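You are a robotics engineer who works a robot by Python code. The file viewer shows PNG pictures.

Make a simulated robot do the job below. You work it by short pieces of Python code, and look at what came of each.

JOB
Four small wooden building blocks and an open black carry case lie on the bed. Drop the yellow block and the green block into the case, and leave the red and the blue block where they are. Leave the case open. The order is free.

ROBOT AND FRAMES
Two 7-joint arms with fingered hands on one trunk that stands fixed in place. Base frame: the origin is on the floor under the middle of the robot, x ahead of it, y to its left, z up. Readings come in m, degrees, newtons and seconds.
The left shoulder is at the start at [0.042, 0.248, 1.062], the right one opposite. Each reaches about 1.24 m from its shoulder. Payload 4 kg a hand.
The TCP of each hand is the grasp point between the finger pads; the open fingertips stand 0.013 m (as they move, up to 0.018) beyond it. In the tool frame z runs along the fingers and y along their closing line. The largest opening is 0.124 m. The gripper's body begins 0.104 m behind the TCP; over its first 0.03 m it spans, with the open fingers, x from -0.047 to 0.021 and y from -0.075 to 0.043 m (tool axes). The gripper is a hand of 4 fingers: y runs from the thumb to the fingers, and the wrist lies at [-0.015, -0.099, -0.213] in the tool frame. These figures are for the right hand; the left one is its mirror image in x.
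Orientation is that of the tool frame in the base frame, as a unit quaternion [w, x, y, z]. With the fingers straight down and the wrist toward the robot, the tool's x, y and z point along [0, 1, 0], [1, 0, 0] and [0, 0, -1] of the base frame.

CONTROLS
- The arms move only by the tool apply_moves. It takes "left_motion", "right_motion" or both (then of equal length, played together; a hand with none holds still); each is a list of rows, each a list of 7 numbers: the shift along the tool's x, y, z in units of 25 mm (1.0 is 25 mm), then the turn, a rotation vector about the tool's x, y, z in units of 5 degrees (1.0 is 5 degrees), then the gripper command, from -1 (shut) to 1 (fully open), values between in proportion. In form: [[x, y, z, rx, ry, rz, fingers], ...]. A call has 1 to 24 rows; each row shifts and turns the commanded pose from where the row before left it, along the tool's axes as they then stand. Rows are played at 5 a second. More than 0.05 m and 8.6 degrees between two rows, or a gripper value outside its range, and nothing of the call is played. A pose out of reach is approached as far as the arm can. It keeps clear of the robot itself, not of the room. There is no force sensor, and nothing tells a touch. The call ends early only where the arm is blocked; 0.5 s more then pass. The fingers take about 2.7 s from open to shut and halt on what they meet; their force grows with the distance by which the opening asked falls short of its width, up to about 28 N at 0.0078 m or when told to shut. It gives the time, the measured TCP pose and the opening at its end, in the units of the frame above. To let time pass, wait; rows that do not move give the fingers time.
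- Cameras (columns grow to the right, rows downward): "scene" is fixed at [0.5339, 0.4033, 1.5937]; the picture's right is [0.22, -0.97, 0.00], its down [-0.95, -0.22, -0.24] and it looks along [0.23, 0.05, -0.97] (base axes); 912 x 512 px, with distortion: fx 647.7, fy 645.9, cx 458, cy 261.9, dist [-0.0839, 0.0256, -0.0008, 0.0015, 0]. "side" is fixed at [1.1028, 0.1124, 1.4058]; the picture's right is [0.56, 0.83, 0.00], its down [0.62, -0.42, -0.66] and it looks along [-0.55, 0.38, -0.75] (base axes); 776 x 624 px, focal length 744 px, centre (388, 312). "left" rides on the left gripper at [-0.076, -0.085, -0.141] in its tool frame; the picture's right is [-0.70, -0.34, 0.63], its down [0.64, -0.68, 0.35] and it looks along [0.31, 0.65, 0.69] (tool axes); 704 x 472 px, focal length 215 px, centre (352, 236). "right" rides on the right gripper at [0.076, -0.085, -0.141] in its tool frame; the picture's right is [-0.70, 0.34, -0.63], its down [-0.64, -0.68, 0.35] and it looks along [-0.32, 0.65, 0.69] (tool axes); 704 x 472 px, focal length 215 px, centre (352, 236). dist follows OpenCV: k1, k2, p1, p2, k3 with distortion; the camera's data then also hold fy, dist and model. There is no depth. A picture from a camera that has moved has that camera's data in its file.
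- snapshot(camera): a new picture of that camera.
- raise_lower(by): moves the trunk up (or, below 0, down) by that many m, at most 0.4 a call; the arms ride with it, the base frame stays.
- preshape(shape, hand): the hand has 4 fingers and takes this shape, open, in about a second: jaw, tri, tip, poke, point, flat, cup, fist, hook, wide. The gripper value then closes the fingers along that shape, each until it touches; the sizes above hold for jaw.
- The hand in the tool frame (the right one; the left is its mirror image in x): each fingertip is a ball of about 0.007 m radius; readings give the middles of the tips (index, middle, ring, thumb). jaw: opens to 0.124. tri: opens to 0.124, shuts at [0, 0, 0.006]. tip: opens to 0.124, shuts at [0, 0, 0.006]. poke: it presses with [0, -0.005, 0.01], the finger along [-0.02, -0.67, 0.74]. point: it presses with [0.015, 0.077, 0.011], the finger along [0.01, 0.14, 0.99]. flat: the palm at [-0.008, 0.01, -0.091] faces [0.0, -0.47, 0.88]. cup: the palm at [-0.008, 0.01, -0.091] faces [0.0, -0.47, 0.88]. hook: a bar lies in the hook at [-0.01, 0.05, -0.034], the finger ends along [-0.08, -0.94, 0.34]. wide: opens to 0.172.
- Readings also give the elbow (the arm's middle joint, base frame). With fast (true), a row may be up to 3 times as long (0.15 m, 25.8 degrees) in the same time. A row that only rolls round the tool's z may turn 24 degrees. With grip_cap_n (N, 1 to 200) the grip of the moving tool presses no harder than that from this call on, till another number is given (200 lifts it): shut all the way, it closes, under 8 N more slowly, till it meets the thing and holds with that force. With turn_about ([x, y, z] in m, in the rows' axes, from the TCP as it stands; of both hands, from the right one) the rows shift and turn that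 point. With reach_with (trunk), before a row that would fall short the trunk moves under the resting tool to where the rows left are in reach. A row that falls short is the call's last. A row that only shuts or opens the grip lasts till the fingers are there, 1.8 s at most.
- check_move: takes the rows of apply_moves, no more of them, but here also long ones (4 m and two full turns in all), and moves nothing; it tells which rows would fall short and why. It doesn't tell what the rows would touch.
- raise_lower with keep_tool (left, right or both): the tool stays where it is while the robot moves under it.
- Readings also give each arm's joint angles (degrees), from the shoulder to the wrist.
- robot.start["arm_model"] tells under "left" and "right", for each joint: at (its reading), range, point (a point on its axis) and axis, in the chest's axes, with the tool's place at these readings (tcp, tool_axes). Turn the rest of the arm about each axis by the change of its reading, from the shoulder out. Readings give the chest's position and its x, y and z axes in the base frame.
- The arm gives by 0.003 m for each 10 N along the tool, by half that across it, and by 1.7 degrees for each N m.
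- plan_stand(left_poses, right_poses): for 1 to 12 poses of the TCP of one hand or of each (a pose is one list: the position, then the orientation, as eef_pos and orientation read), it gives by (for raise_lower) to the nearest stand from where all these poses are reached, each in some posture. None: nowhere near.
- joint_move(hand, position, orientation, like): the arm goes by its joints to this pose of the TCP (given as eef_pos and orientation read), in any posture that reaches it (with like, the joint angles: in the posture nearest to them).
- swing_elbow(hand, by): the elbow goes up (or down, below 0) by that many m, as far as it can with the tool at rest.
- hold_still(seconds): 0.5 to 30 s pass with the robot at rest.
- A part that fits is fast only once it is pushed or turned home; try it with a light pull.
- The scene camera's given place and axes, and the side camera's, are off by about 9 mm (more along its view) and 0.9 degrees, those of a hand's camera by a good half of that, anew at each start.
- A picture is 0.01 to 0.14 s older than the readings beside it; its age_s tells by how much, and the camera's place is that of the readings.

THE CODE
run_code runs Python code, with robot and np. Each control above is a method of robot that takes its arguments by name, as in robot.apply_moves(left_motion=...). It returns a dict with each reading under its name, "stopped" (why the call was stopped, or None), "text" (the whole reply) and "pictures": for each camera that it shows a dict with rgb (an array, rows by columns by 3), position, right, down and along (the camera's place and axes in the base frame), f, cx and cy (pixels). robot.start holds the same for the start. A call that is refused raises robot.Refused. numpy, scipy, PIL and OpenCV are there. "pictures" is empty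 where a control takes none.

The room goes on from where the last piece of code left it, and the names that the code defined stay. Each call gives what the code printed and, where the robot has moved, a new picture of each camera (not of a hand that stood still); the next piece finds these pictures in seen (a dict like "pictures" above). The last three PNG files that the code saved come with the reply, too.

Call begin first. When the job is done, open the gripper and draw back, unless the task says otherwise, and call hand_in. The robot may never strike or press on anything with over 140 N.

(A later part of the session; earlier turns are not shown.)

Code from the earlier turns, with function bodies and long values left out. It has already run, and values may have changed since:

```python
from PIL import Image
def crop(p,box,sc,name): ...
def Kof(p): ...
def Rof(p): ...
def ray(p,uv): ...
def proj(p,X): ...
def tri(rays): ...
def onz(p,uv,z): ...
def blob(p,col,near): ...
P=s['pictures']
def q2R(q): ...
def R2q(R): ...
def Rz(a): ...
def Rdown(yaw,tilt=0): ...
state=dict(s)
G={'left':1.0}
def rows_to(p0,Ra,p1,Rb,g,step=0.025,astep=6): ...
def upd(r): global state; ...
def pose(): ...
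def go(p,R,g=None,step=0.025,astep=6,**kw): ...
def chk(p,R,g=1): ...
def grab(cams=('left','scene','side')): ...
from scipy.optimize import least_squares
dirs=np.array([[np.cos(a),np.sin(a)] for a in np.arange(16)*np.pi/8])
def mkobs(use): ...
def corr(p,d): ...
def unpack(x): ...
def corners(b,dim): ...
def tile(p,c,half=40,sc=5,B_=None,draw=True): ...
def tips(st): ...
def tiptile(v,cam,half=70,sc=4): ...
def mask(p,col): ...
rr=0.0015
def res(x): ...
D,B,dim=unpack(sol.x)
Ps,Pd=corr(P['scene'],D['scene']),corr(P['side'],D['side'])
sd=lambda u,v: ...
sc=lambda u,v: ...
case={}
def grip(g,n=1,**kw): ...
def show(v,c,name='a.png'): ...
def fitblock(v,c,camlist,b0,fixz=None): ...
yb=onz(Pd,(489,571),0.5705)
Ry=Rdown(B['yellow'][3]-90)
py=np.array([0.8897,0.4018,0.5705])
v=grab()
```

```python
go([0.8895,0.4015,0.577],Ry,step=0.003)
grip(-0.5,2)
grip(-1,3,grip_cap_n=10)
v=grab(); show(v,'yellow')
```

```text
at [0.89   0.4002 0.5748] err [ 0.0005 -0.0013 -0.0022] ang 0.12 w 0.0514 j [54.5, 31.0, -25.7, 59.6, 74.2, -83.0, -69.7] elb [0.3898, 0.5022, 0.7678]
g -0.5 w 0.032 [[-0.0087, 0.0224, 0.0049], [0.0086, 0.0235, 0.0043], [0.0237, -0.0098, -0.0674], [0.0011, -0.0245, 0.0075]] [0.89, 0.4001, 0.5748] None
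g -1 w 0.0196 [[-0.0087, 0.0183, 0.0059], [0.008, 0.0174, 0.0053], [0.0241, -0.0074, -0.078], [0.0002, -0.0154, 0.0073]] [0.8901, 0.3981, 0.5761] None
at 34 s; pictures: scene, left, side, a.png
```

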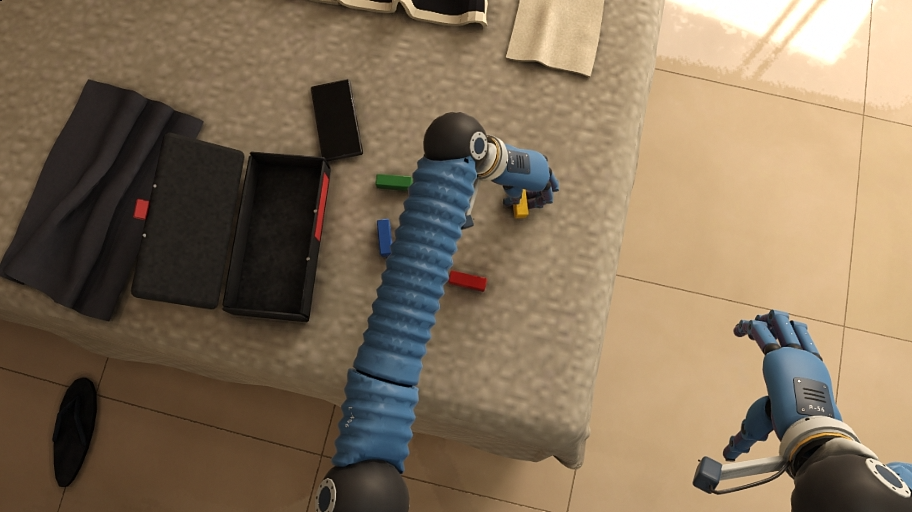

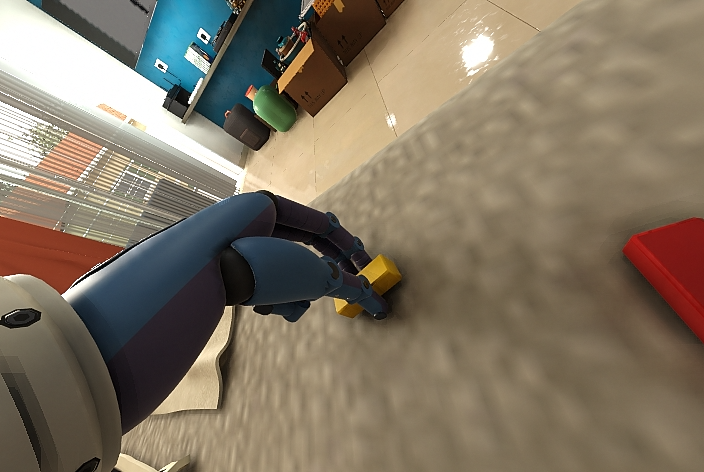

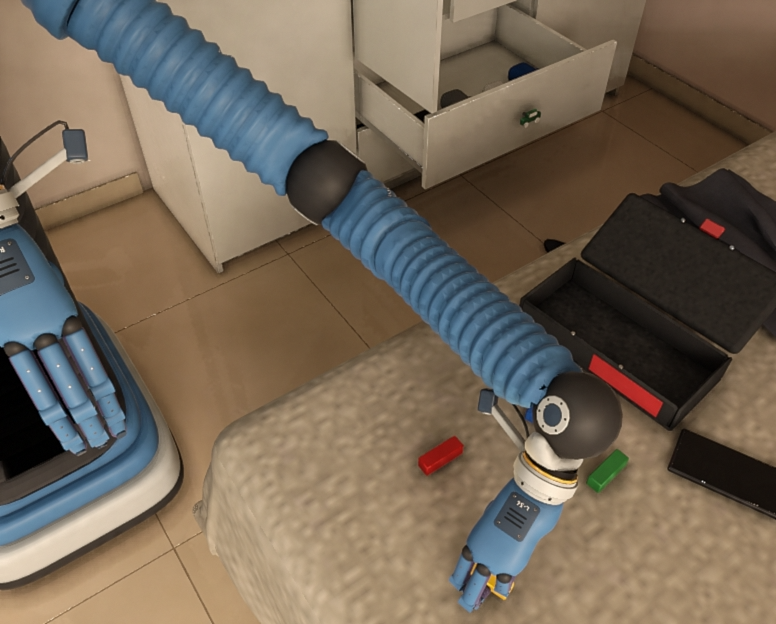

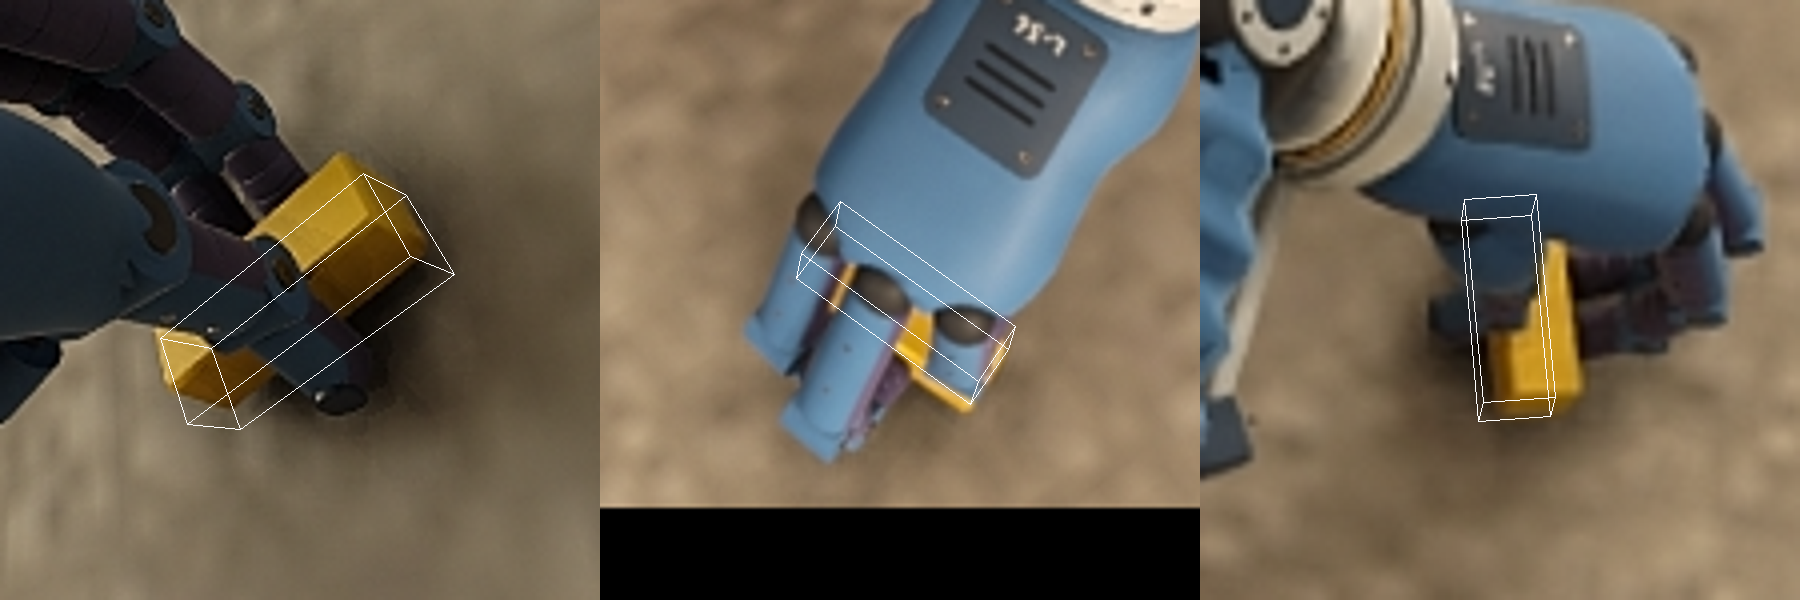

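```python
go([0.89,0.399,0.60],Ry,step=0.006)
print(state['left_fingertips'])
go([0.88,0.405,0.67],Ry,step=0.012)
print(state['left_fingertips'])
v=grab(); crop(v['left'],(290,200,450,360),5,'a.png')
```

```text
at [0.8899 0.4002 0.6004] err [-0.0001  0.0012  0.0004] ang 0.12 w 0.0189 j [55.0, 31.7, -25.3, 61.5, 74.4, -84.4, -67.9] elb [0.3891, 0.5099, 0.7752]
[[-0.0087, 0.0183, 0.0059], [0.008, 0.0174, 0.0053], [0.0245, -0.007, -0.0798], [0.0002, -0.0154, 0.0073]]
at [0.8784 0.4072 0.6676] err [-0.0016  0.0022 -0.0024] ang 0.23 w 0.0189 j [56.3, 34.0, -24.1, 67.4, 75.5, -88.7, -63.0] elb [0.3875, 0.5282, 0.7885]
[[-0.0087, 0.0183, 0.0059], [0.008, 0.0174, 0.0053], [0.0245, -0.007, -0.0798], [0.0002, -0.0154, 0.0073]]
at 37 s; pictures: scene, left, side, a.png
```

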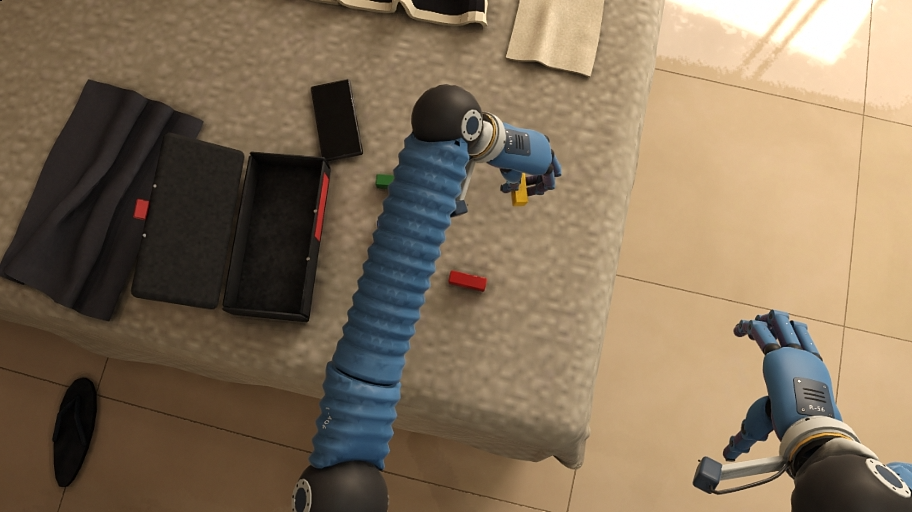

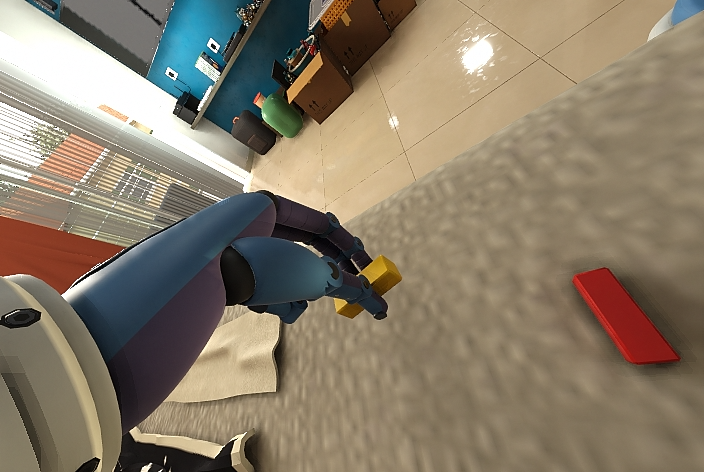

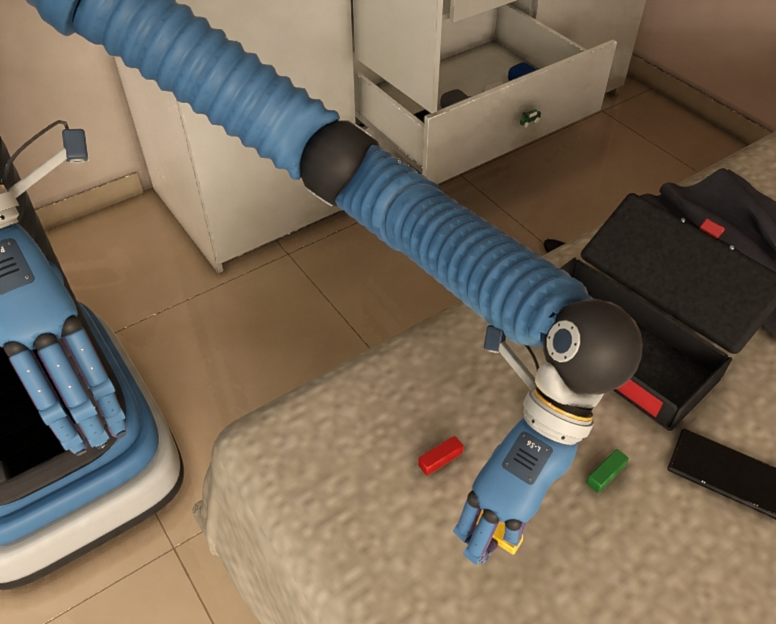

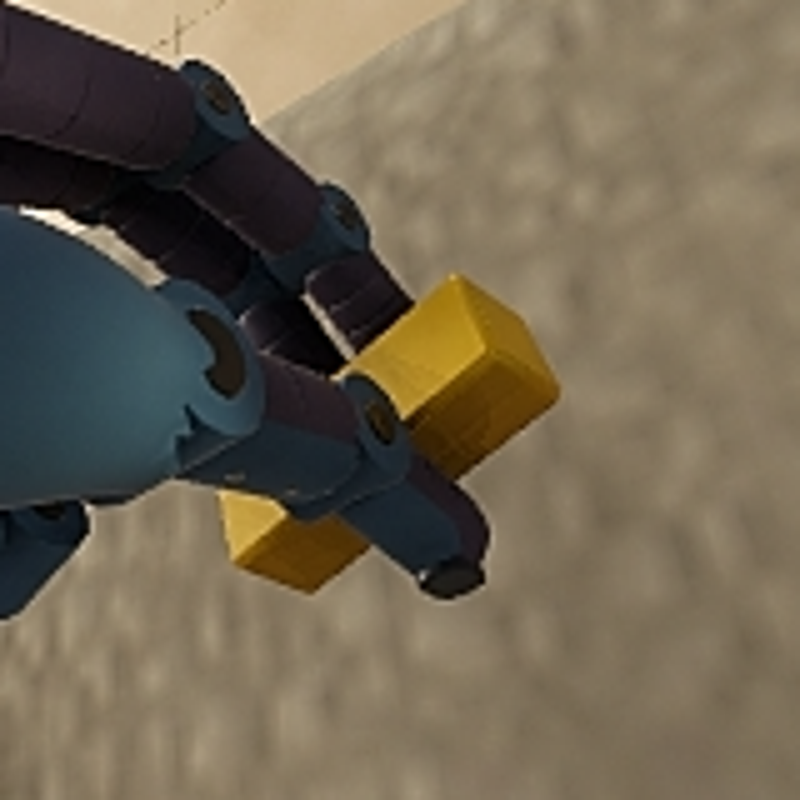

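```python
cc=np.mean([case[k] for k in ('hinge near','hinge far','front far','front near')],0); ax=np.array([np.cos(np.radians(8)),np.sin(np.radians(8)),0])
Rc=Rdown(8); pdrop=cc-0.035*ax; print(cc,pdrop)
chk([pdrop[0],pdrop[1],0.68],Rc,-1)
go([pdrop[0],pdrop[1],0.68],Rc,step=0.018,astep=4)
v=grab()
```

```text
[0.7381 0.7673 0.6123] [0.7034 0.7625 0.6123]
every row is in reach
left fingertips at the last pose, as now bent (base frame): [[0.725, 0.755, 0.674], [0.722, 0.771, 0.675], [0.696, 0.784, 0.76], [0.69, 0.759, 0.673]]
at [0.7055 0.761  0.6794] err [ 0.0021 -0.0015 -0.0006] ang 0.57 w 0.0188 j [21.2, 58.1, 3.7, 87.2, 54.8, -67.3, 3.3] elb [0.1346, 0.6896, 0.8026]
at 42 s; pictures: scene, left, side
```

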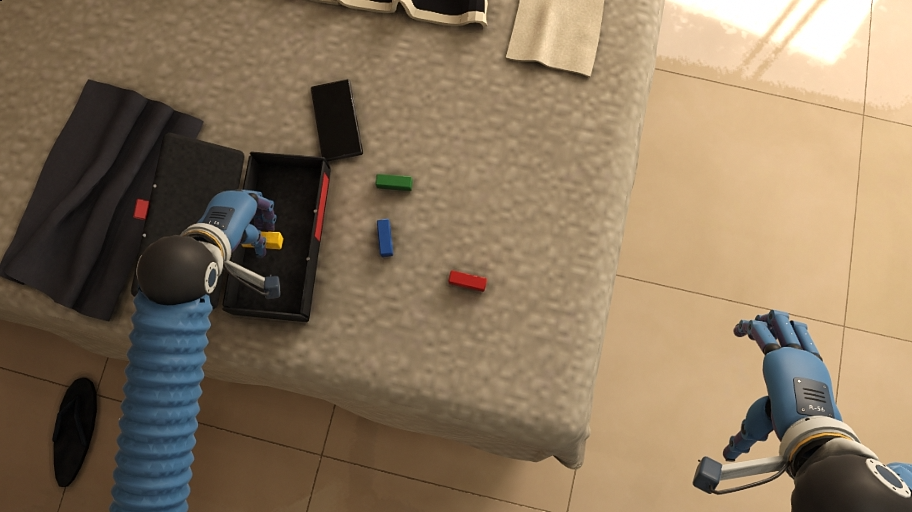

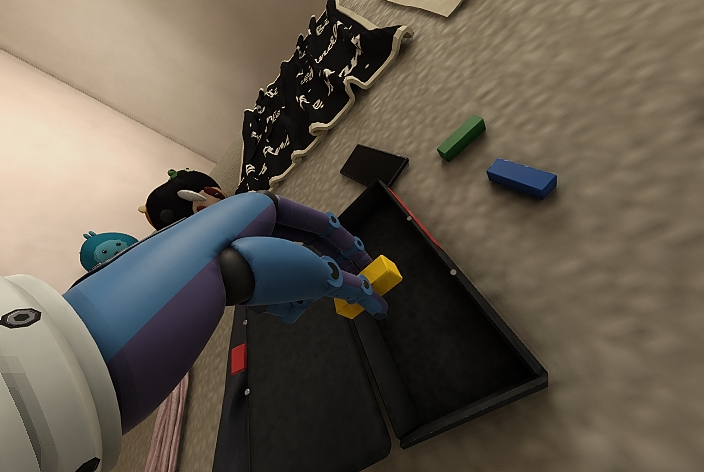

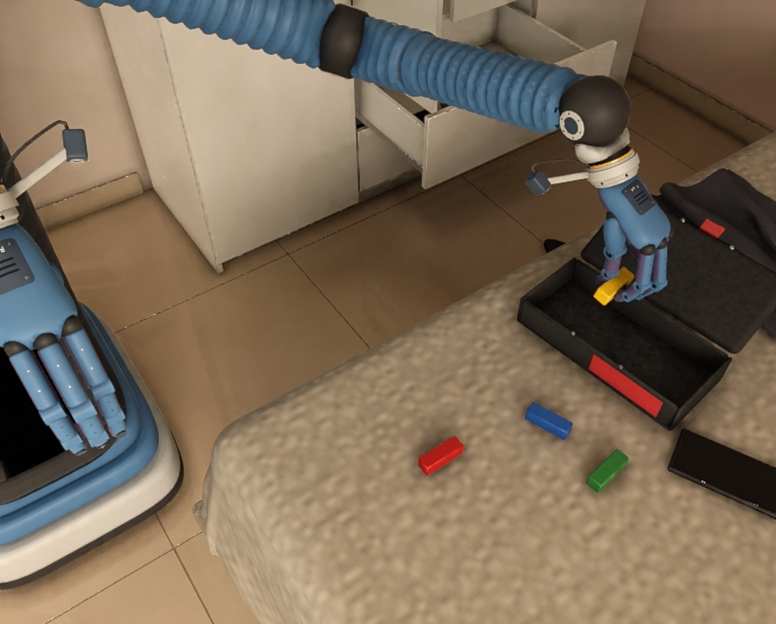

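```python
pd=pdrop+np.array([0,-0.003,0])
go([pd[0],pd[1],0.597],Rc,step=0.01)
v=grab(); crop(v['side'],(500,200,760,440),4,'a.png')
grip(-0.6,2); grip(-0.3,3)
go([pd[0],pd[1],0.70],Rc,step=0.015)
v=grab()
```

```text
at [0.7054 0.7599 0.597 ] err [0.002  0.0004 0.    ] ang 0.39 w 0.0188 j [18.6, 54.5, 2.7, 83.5, 52.6, -60.7, 1.2] elb [0.1293, 0.6744, 0.7728]
g -0.6 w 0.0248 [[-0.0086, 0.0199, 0.0045], [0.0097, 0.0202, 0.0049], [0.0245, -0.0098, -0.0727], [-0.0006, -0.0196, 0.0071]] [0.7053, 0.7598, 0.5971] None
g -0.3 w 0.0416 [[-0.0085, 0.029, 0.0046], [0.0079, 0.0293, 0.0051], [0.0245, -0.0106, -0.0664], [0.0001, -0.0283, 0.0069]] [0.7053, 0.7598, 0.5971] None
at [0.7037 0.7596 0.6992] err [ 0.0003  0.0001 -0.0008] ang 0.35 w 0.0416 j [21.0, 59.1, 4.6, 88.8, 54.9, -68.2, 4.8] elb [0.1351, 0.6938, 0.8112]
at 49 s; pictures: scene, left, side, a.png
```

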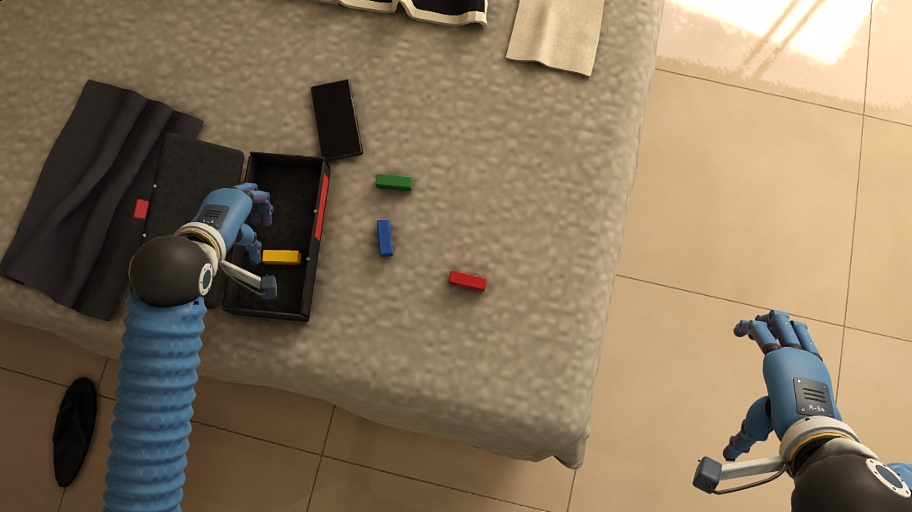

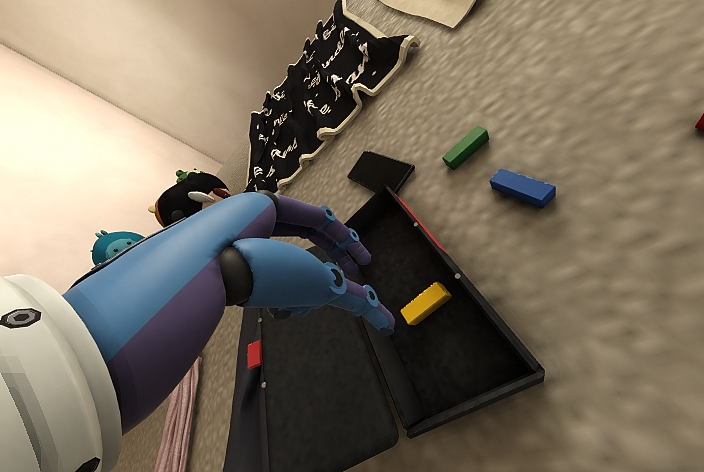

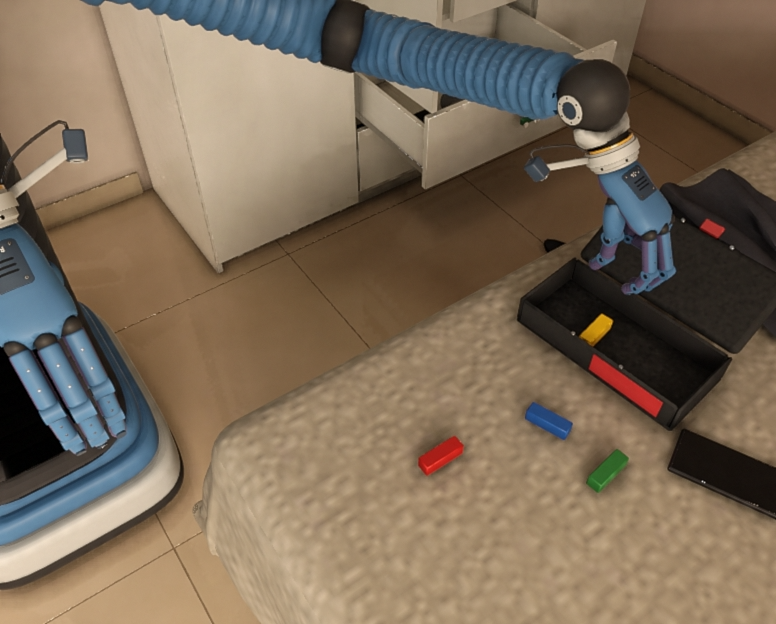

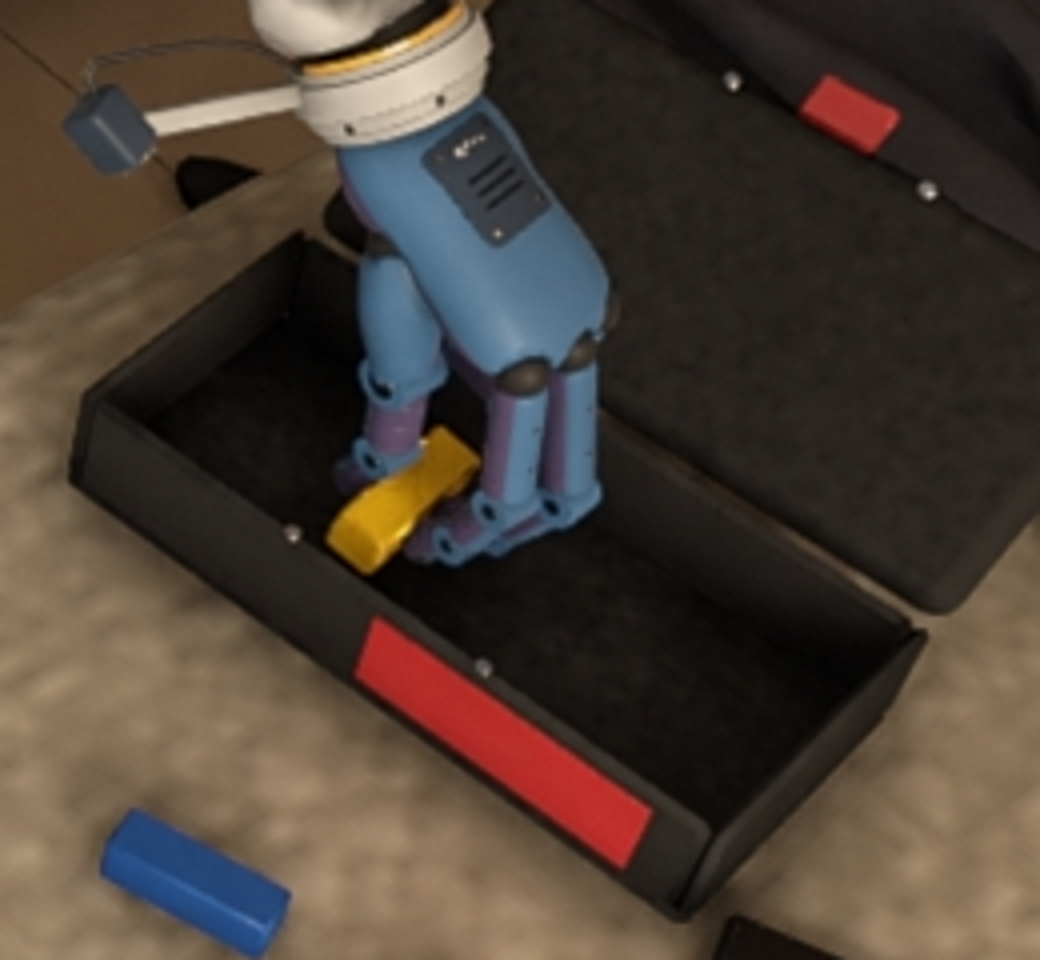

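```python
fitblock(v,'green',['left','side','scene'],B['green']); fitblock(v,'blue',['left','side','scene'],B['blue'])
Rg=Rdown(B['green'][3]-90); pg=B['green'][:3].copy()
go([pg[0],pg[1],0.69],Rg,g=-0.15,step=0.02)
go([pg[0],pg[1],0.612],Rg,step=0.01)
v=grab(); show(v,'green')
```

```text
green ['left', 'side', 'scene'] [ 0.8744  0.6106  0.5688 97.6816] rms 0.56
blue ['left', 'side', 'scene'] [ 0.7766  0.6007  0.5684 19.1219] rms 0.7
at [0.8742 0.61   0.6899] err [-0.0002  0.0005 -0.0001] ang 0.08 w 0.0535 j [46.8, 43.3, -14.7, 77.5, 39.5, -72.1, 9.8] elb [0.3063, 0.5962, 0.7816]
at [0.8726 0.6081 0.6118] err [-0.0018 -0.0014 -0.0002] ang 0.25 w 0.0535 j [43.0, 41.5, -15.0, 74.3, 38.1, -65.8, 8.8] elb [0.293, 0.586, 0.7541]
at 54 s; pictures: scene, left, side, a.png
```

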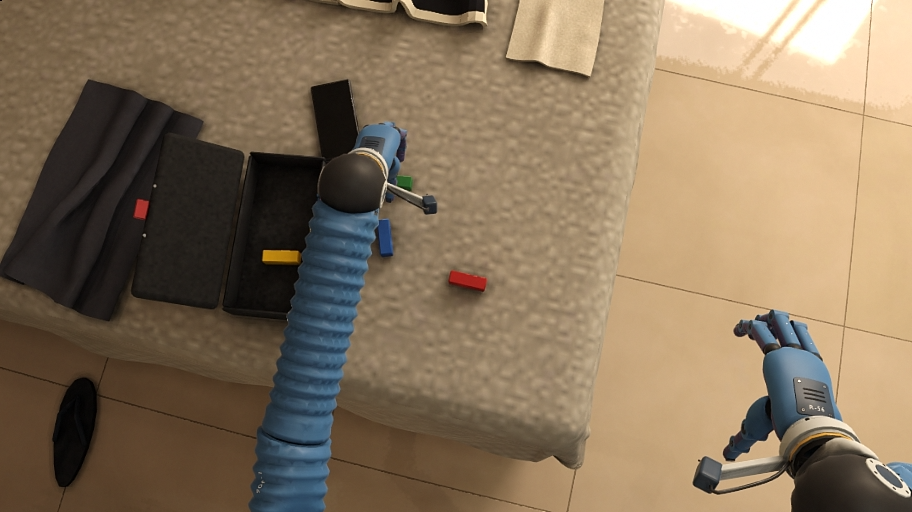

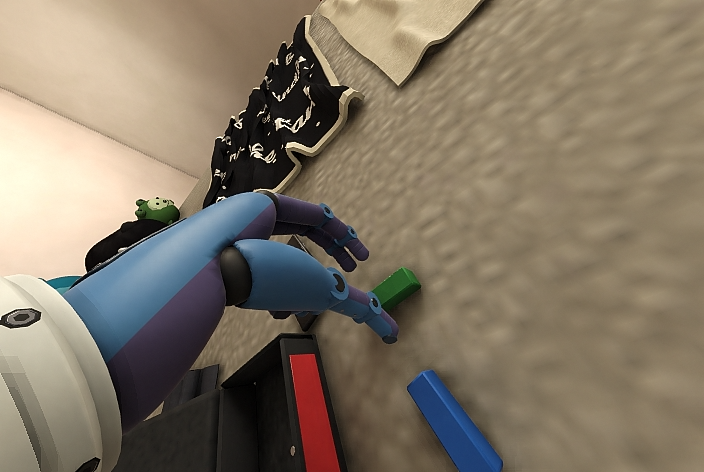

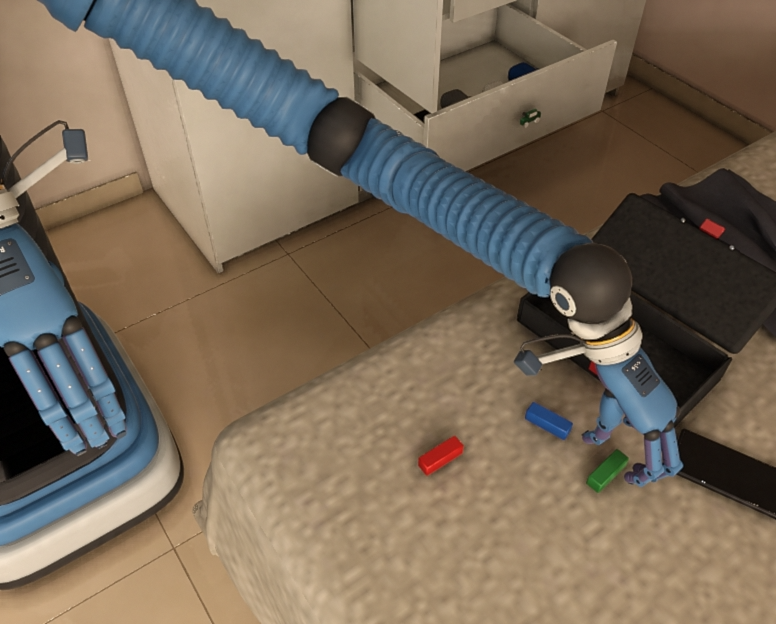

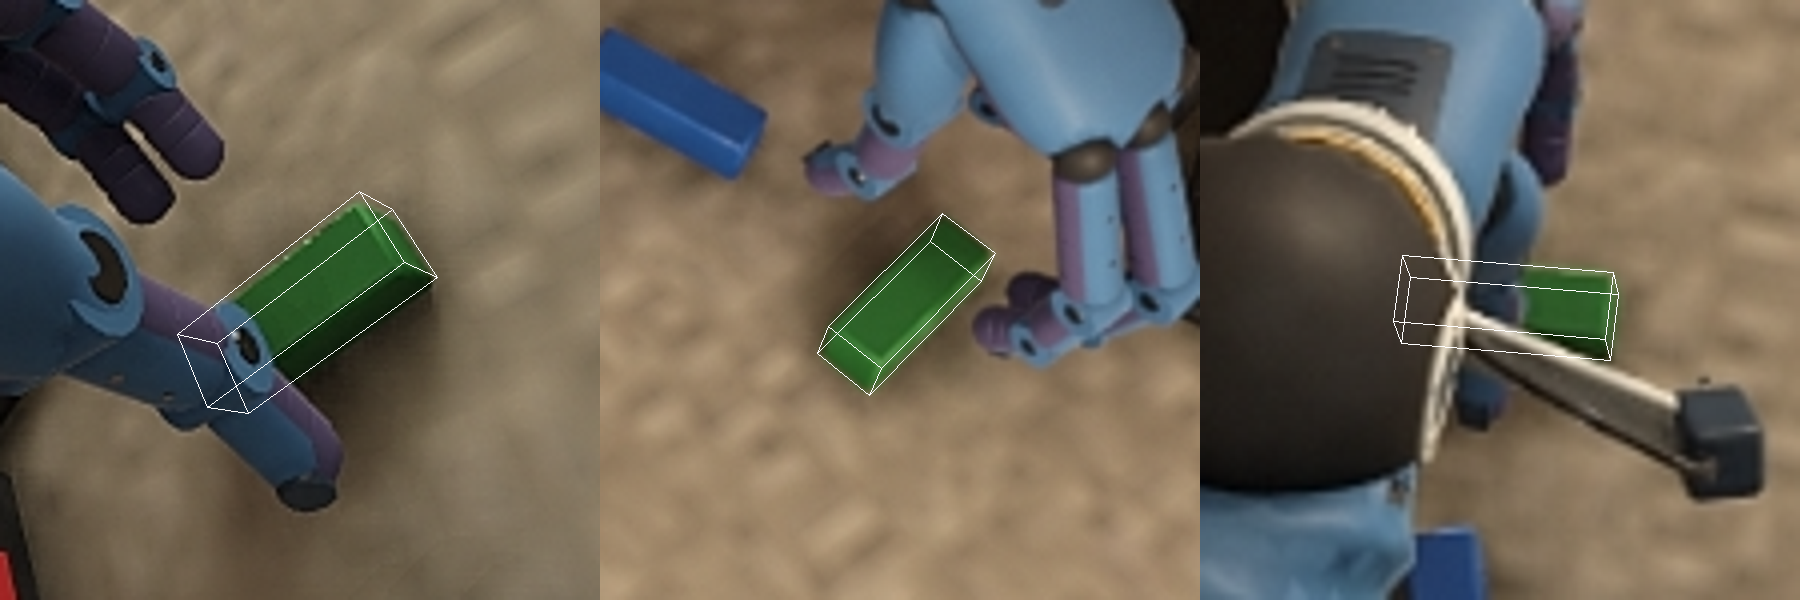

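```python
def nudge(dp,g=None):
    g=G['left'] if g is None else g
    p0,Ra=pose(); n=max(1,int(np.ceil(np.linalg.norm(dp)/0.006)))
    d=Ra.T@np.array(dp)/n/0.025
    r=upd(robot.apply_moves(left_motion=[[*map(float,d),0,0,0,g]]*n)); print(r['left_eef_pos'],r['stopped'])
go([pg[0],pg[1],0.588],Rg,step=0.008)
go([pg[0],pg[1],0.577],Rg,step=0.005)
v=grab(); show(v,'green'); print(tips(state))
```

```text
at [0.8735 0.6088 0.588 ] err [-0.0009 -0.0007  0.    ] ang 0.25 w 0.0535 j [42.5, 40.7, -15.2, 72.4, 37.8, -63.6, 8.0] elb [0.2918, 0.5819, 0.7475]
at [0.8751 0.611  0.5761] err [ 0.0007  0.0015 -0.0009] ang 0.43 w 0.0535 j [42.3, 40.3, -15.3, 71.4, 37.4, -62.8, 8.2] elb [0.2929, 0.5772, 0.7467]
[[0.91   0.6068 0.5715]
 [0.9069 0.6237 0.5711]
 [0.8612 0.6337 0.6425]
 [0.8408 0.606  0.5688]]
at 56 s; pictures: scene, left, side, a.png
```

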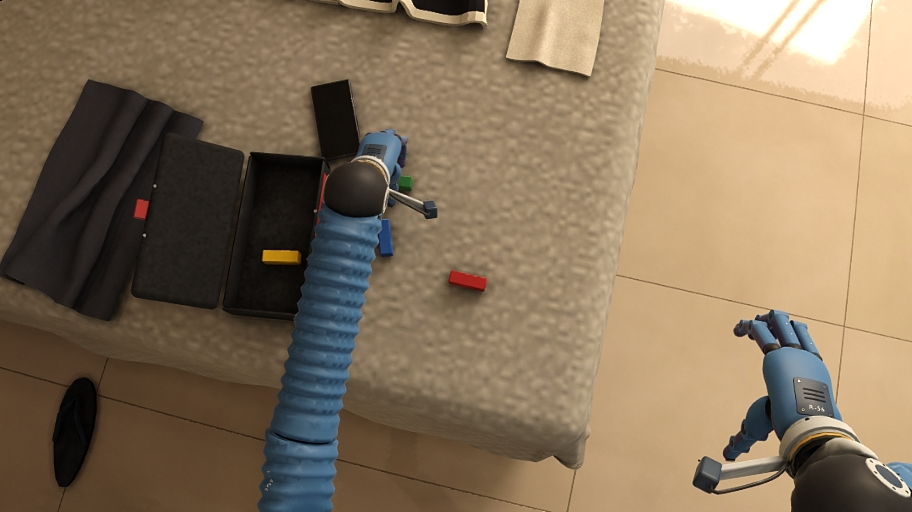

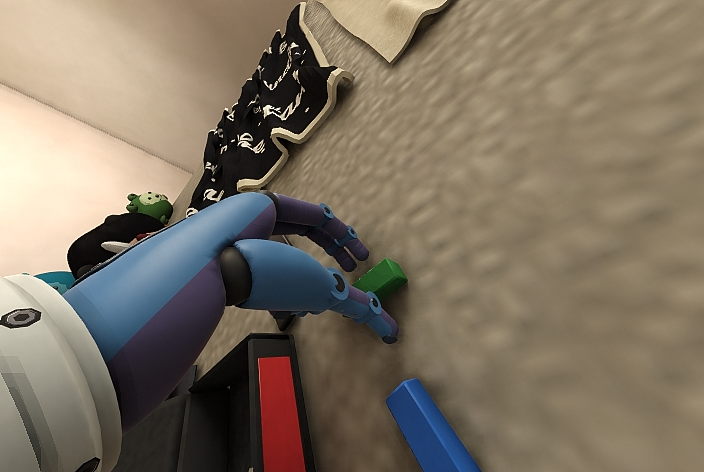

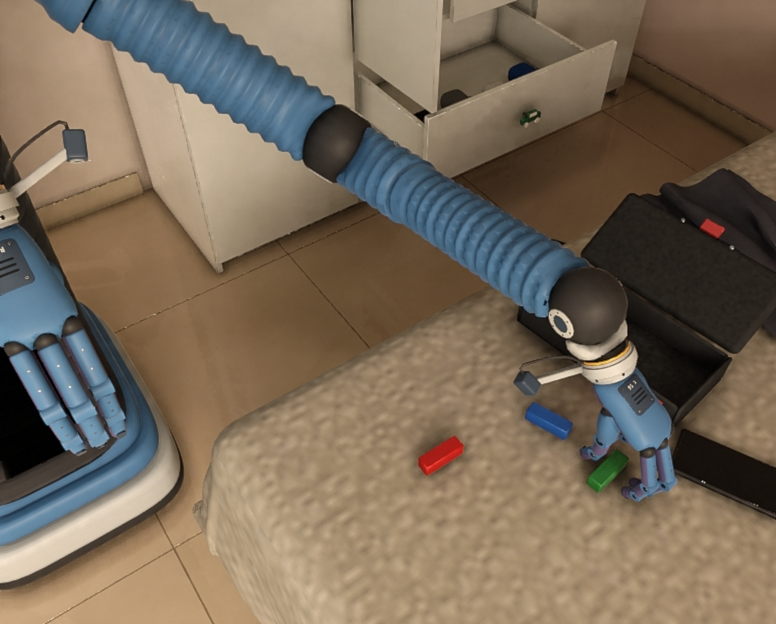

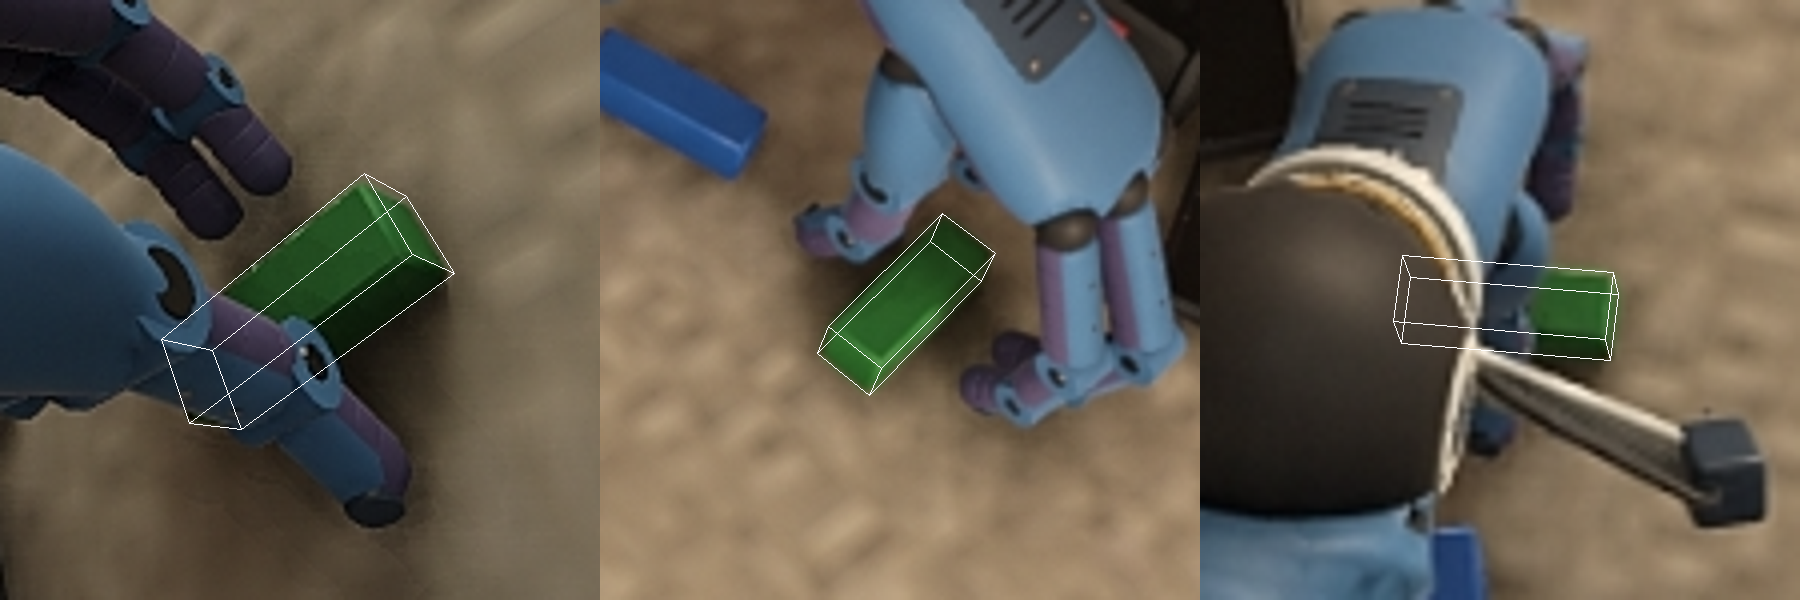

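```python
grip(-0.5,2)
grip(-1,3,grip_cap_n=10)
go([pg[0],pg[1],0.60],Rg,step=0.006)
go([pg[0],pg[1],0.675],Rg,step=0.012)
print(state['left_fingertips'])
v=grab(); crop(v['left'],(290,200,450,360),5,'a.png')
```

```text
g -0.5 w 0.0315 [[-0.0087, 0.0222, 0.0048], [0.0081, 0.0224, 0.0035], [0.024, -0.0102, -0.0655], [0.0, -0.0241, 0.0071]] [0.8751, 0.6109, 0.5762] None
g -1 w 0.0198 [[-0.0087, 0.0172, 0.0049], [0.0094, 0.0179, 0.0056], [0.0239, -0.0085, -0.077], [-0.0003, -0.0159, 0.0066]] [0.8748, 0.6103, 0.5786] None
at [0.8752 0.6102 0.5971] err [ 0.0008  0.0007 -0.0029] ang 0.14 w 0.0194 j [42.7, 40.9, -15.0, 73.1, 37.8, -64.4, 8.4] elb [0.2929, 0.5819, 0.748]
at [0.8741 0.6088 0.6764] err [-0.0003 -0.0007  0.0014] ang 0.57 w 0.0194 j [45.9, 42.8, -14.5, 77.3, 38.7, -71.0, 9.5] elb [0.3041, 0.5964, 0.7748]
[[-0.0087, 0.0172, 0.0049], [0.0094, 0.0179, 0.0056], [0.0245, -0.0055, -0.0793], [-0.0003, -0.0159, 0.0066]]
at 63 s; pictures: scene, left, side, a.png
```

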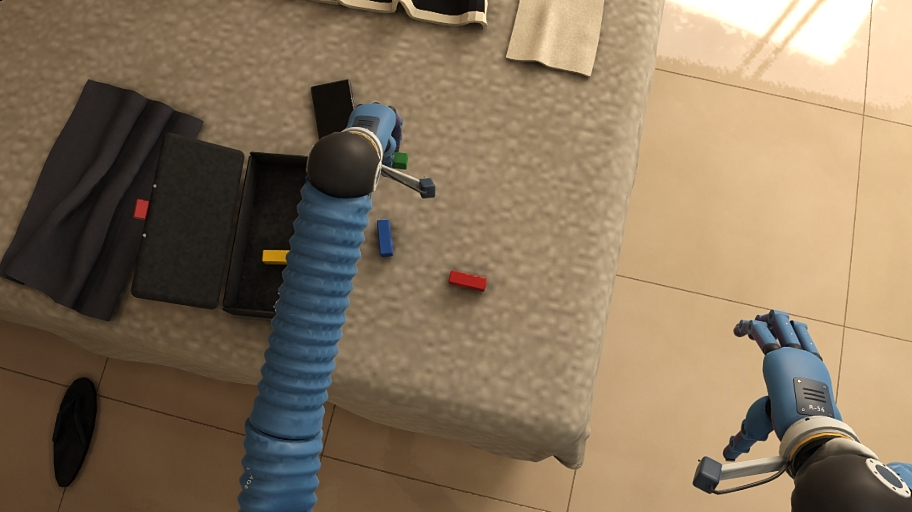

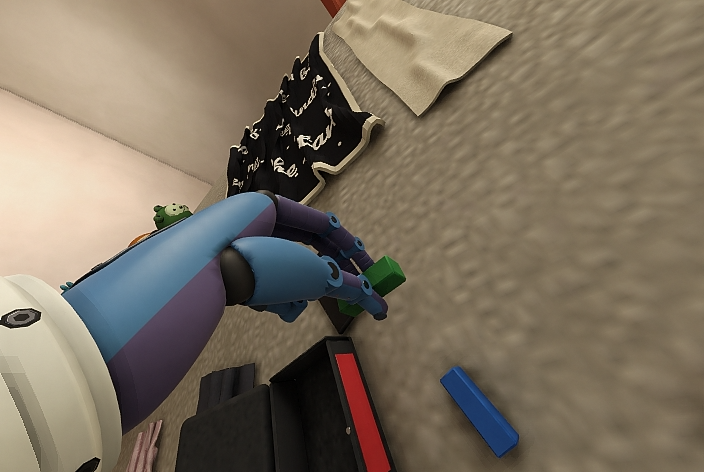

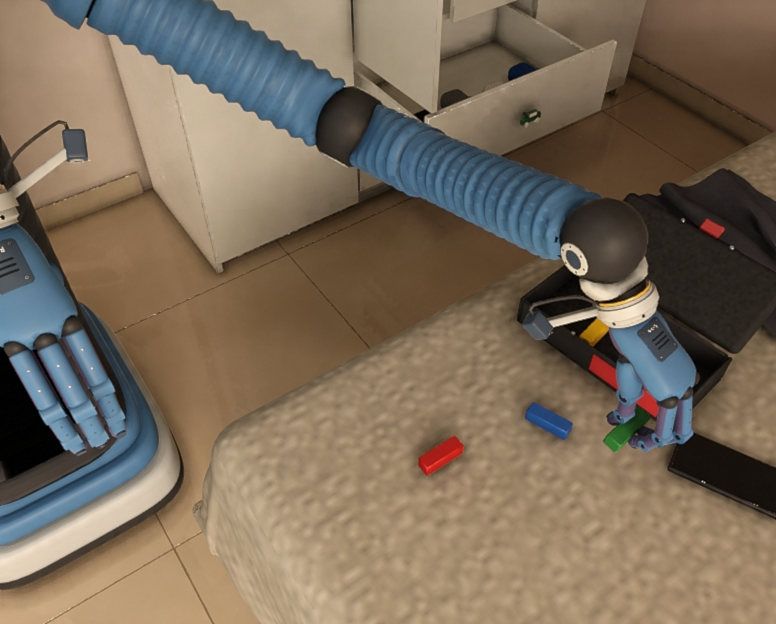

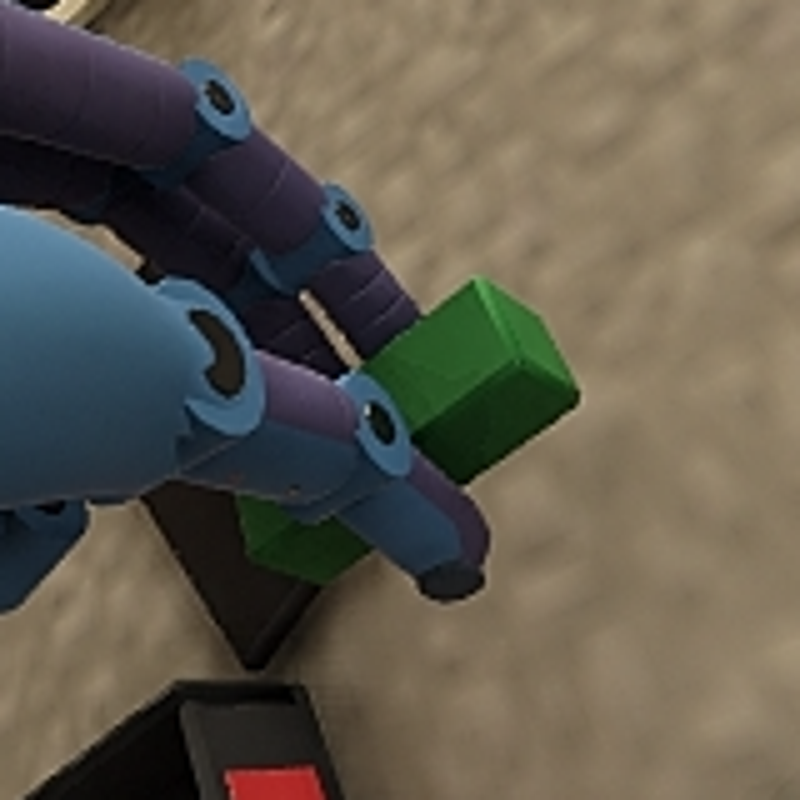

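```python
pd=cc+0.03*ax+np.array([0,-0.002,0])
go([pd[0],pd[1],0.675],Rc,step=0.018)
v=grab()
```

```text
at [0.7685 0.7697 0.674 ] err [ 0.0007  0.0002 -0.001 ] ang 0.25 w 0.0201 j [33.7, 54.8, -4.2, 77.3, 52.5, -66.7, -0.1] elb [0.2031, 0.6701, 0.8031]
at 65 s; pictures: scene, left, side
```

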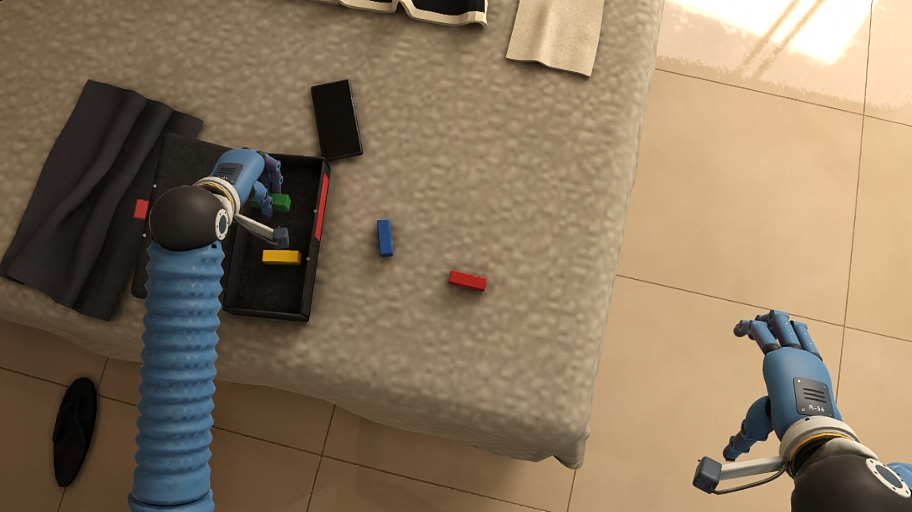

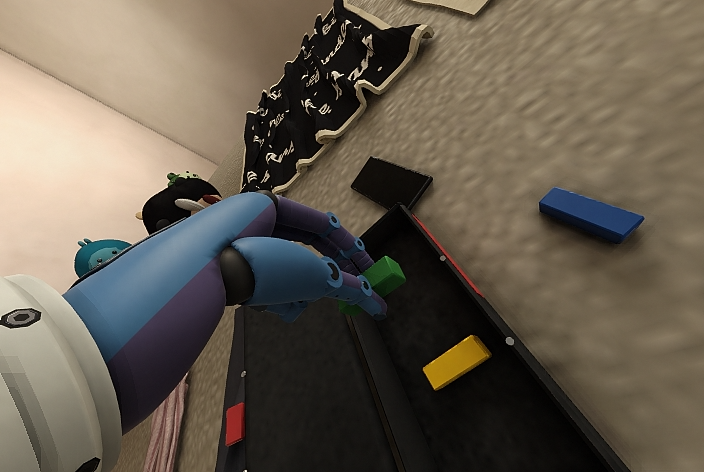

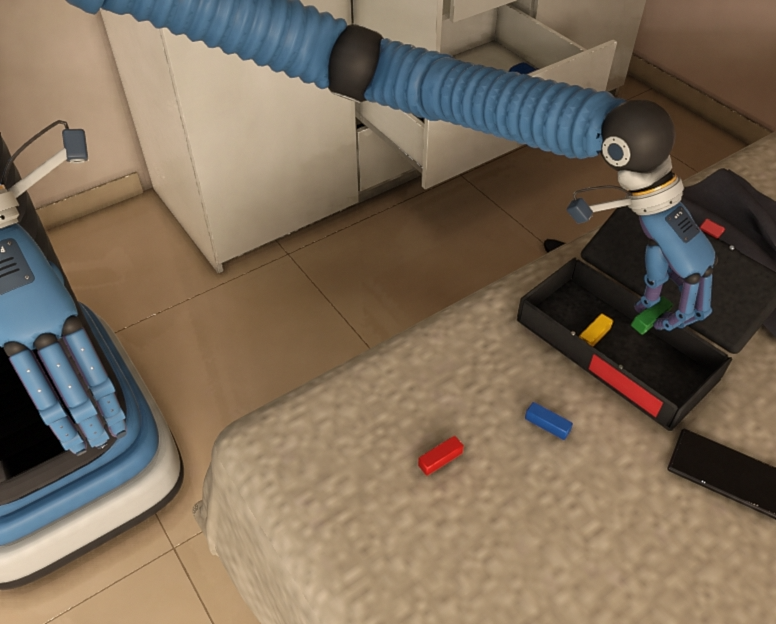

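```python
go([pd[0],pd[1],0.597],Rc,step=0.01)
grip(-0.6,2); grip(-0.3,3)
go([pd[0],pd[1],0.72],Rc,step=0.015)
v=grab(); crop(v['left'],(280,170,560,440),3,'b.png')
go([0.70,0.72,0.82],Rc,g=1,step=0.02)
go([0.50,0.62,0.87],Rdown(0),g=1,step=0.025)
upd(robot.hold_still(seconds=2))
v=grab()
for c in ('red','blue'):
    b=fitblock(v,c,['scene','side'],B[c]); print('  shift',b-B[c])
for c,q in (('yellow',pdrop),('green',pd)): fitblock(v,c,['scene'],[q[0],q[1],0.575,98],0.575)
a=np.hstack([np.asarray(P['scene']['rgb'])[60:340,110:540],np.asarray(v['scene']['rgb'])[60:340,110:540]]).astype(np.uint8)
Image.fromarray(a).resize((1720,560),Image.BICUBIC).save('a.png')
```

```text
at [0.7667 0.7682 0.5985] err [-0.0011 -0.0013  0.0015] ang 0.25 w 0.0205 j [30.7, 52.0, -4.8, 73.8, 51.2, -60.8, -2.0] elb [0.1969, 0.6535, 0.7739]
g -0.6 w 0.0255 [[-0.0084, 0.0189, 0.0047], [0.0085, 0.0196, 0.005], [0.0245, -0.0055, -0.0793], [0.0008, -0.0187, 0.0075]] [0.7667, 0.7682, 0.5986] None
g -0.3 w 0.0428 [[-0.0099, 0.029, 0.0055], [0.0082, 0.0281, 0.0043], [0.0233, -0.0109, -0.0668], [0.0012, -0.029, 0.0071]] [0.7666, 0.7683, 0.5986] None
at [0.7679 0.7709 0.7194] err [ 0.0001  0.0014 -0.0006] ang 0.34 w 0.0429 j [36.1, 56.2, -4.1, 78.5, 53.5, -70.1, 0.1] elb [0.2074, 0.6775, 0.8196]
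at [0.7017 0.7189 0.8197] err [ 0.0017 -0.0011 -0.0003] ang 0.19 w 0.1165 j [28.0, 62.8, 3.7, 95.9, 56.8, -78.6, 11.1] elb [0.1553, 0.7093, 0.8489]
at [0.4984 0.6183 0.8692] err [-0.0016 -0.0017 -0.0008] ang 0.27 w 0.1165 j [-1.7, 56.4, 40.1, 126.1, 64.6, -92.9, 11.5] elb [0.0197, 0.6954, 0.7916]
red ['scene', 'side'] [ 0.7369  0.4504  0.5703 89.9938] rms 0.31
  shift [ 0.0002  0.0001 -0.0002  0.1422]
blue ['scene', 'side'] [ 0.7766  0.5997  0.57   19.1158] rms 0.62
  shift [-0.0002 -0.0002  0.0001 -0.8182]
yellow ['scene'] [  0.7054   0.757    0.575  103.6072] rms 0.39
green ['scene'] [ 0.7659  0.7679  0.575  96.163 ] rms 0.64
at 80 s; pictures: scene, left, side, b.png, a.png
```

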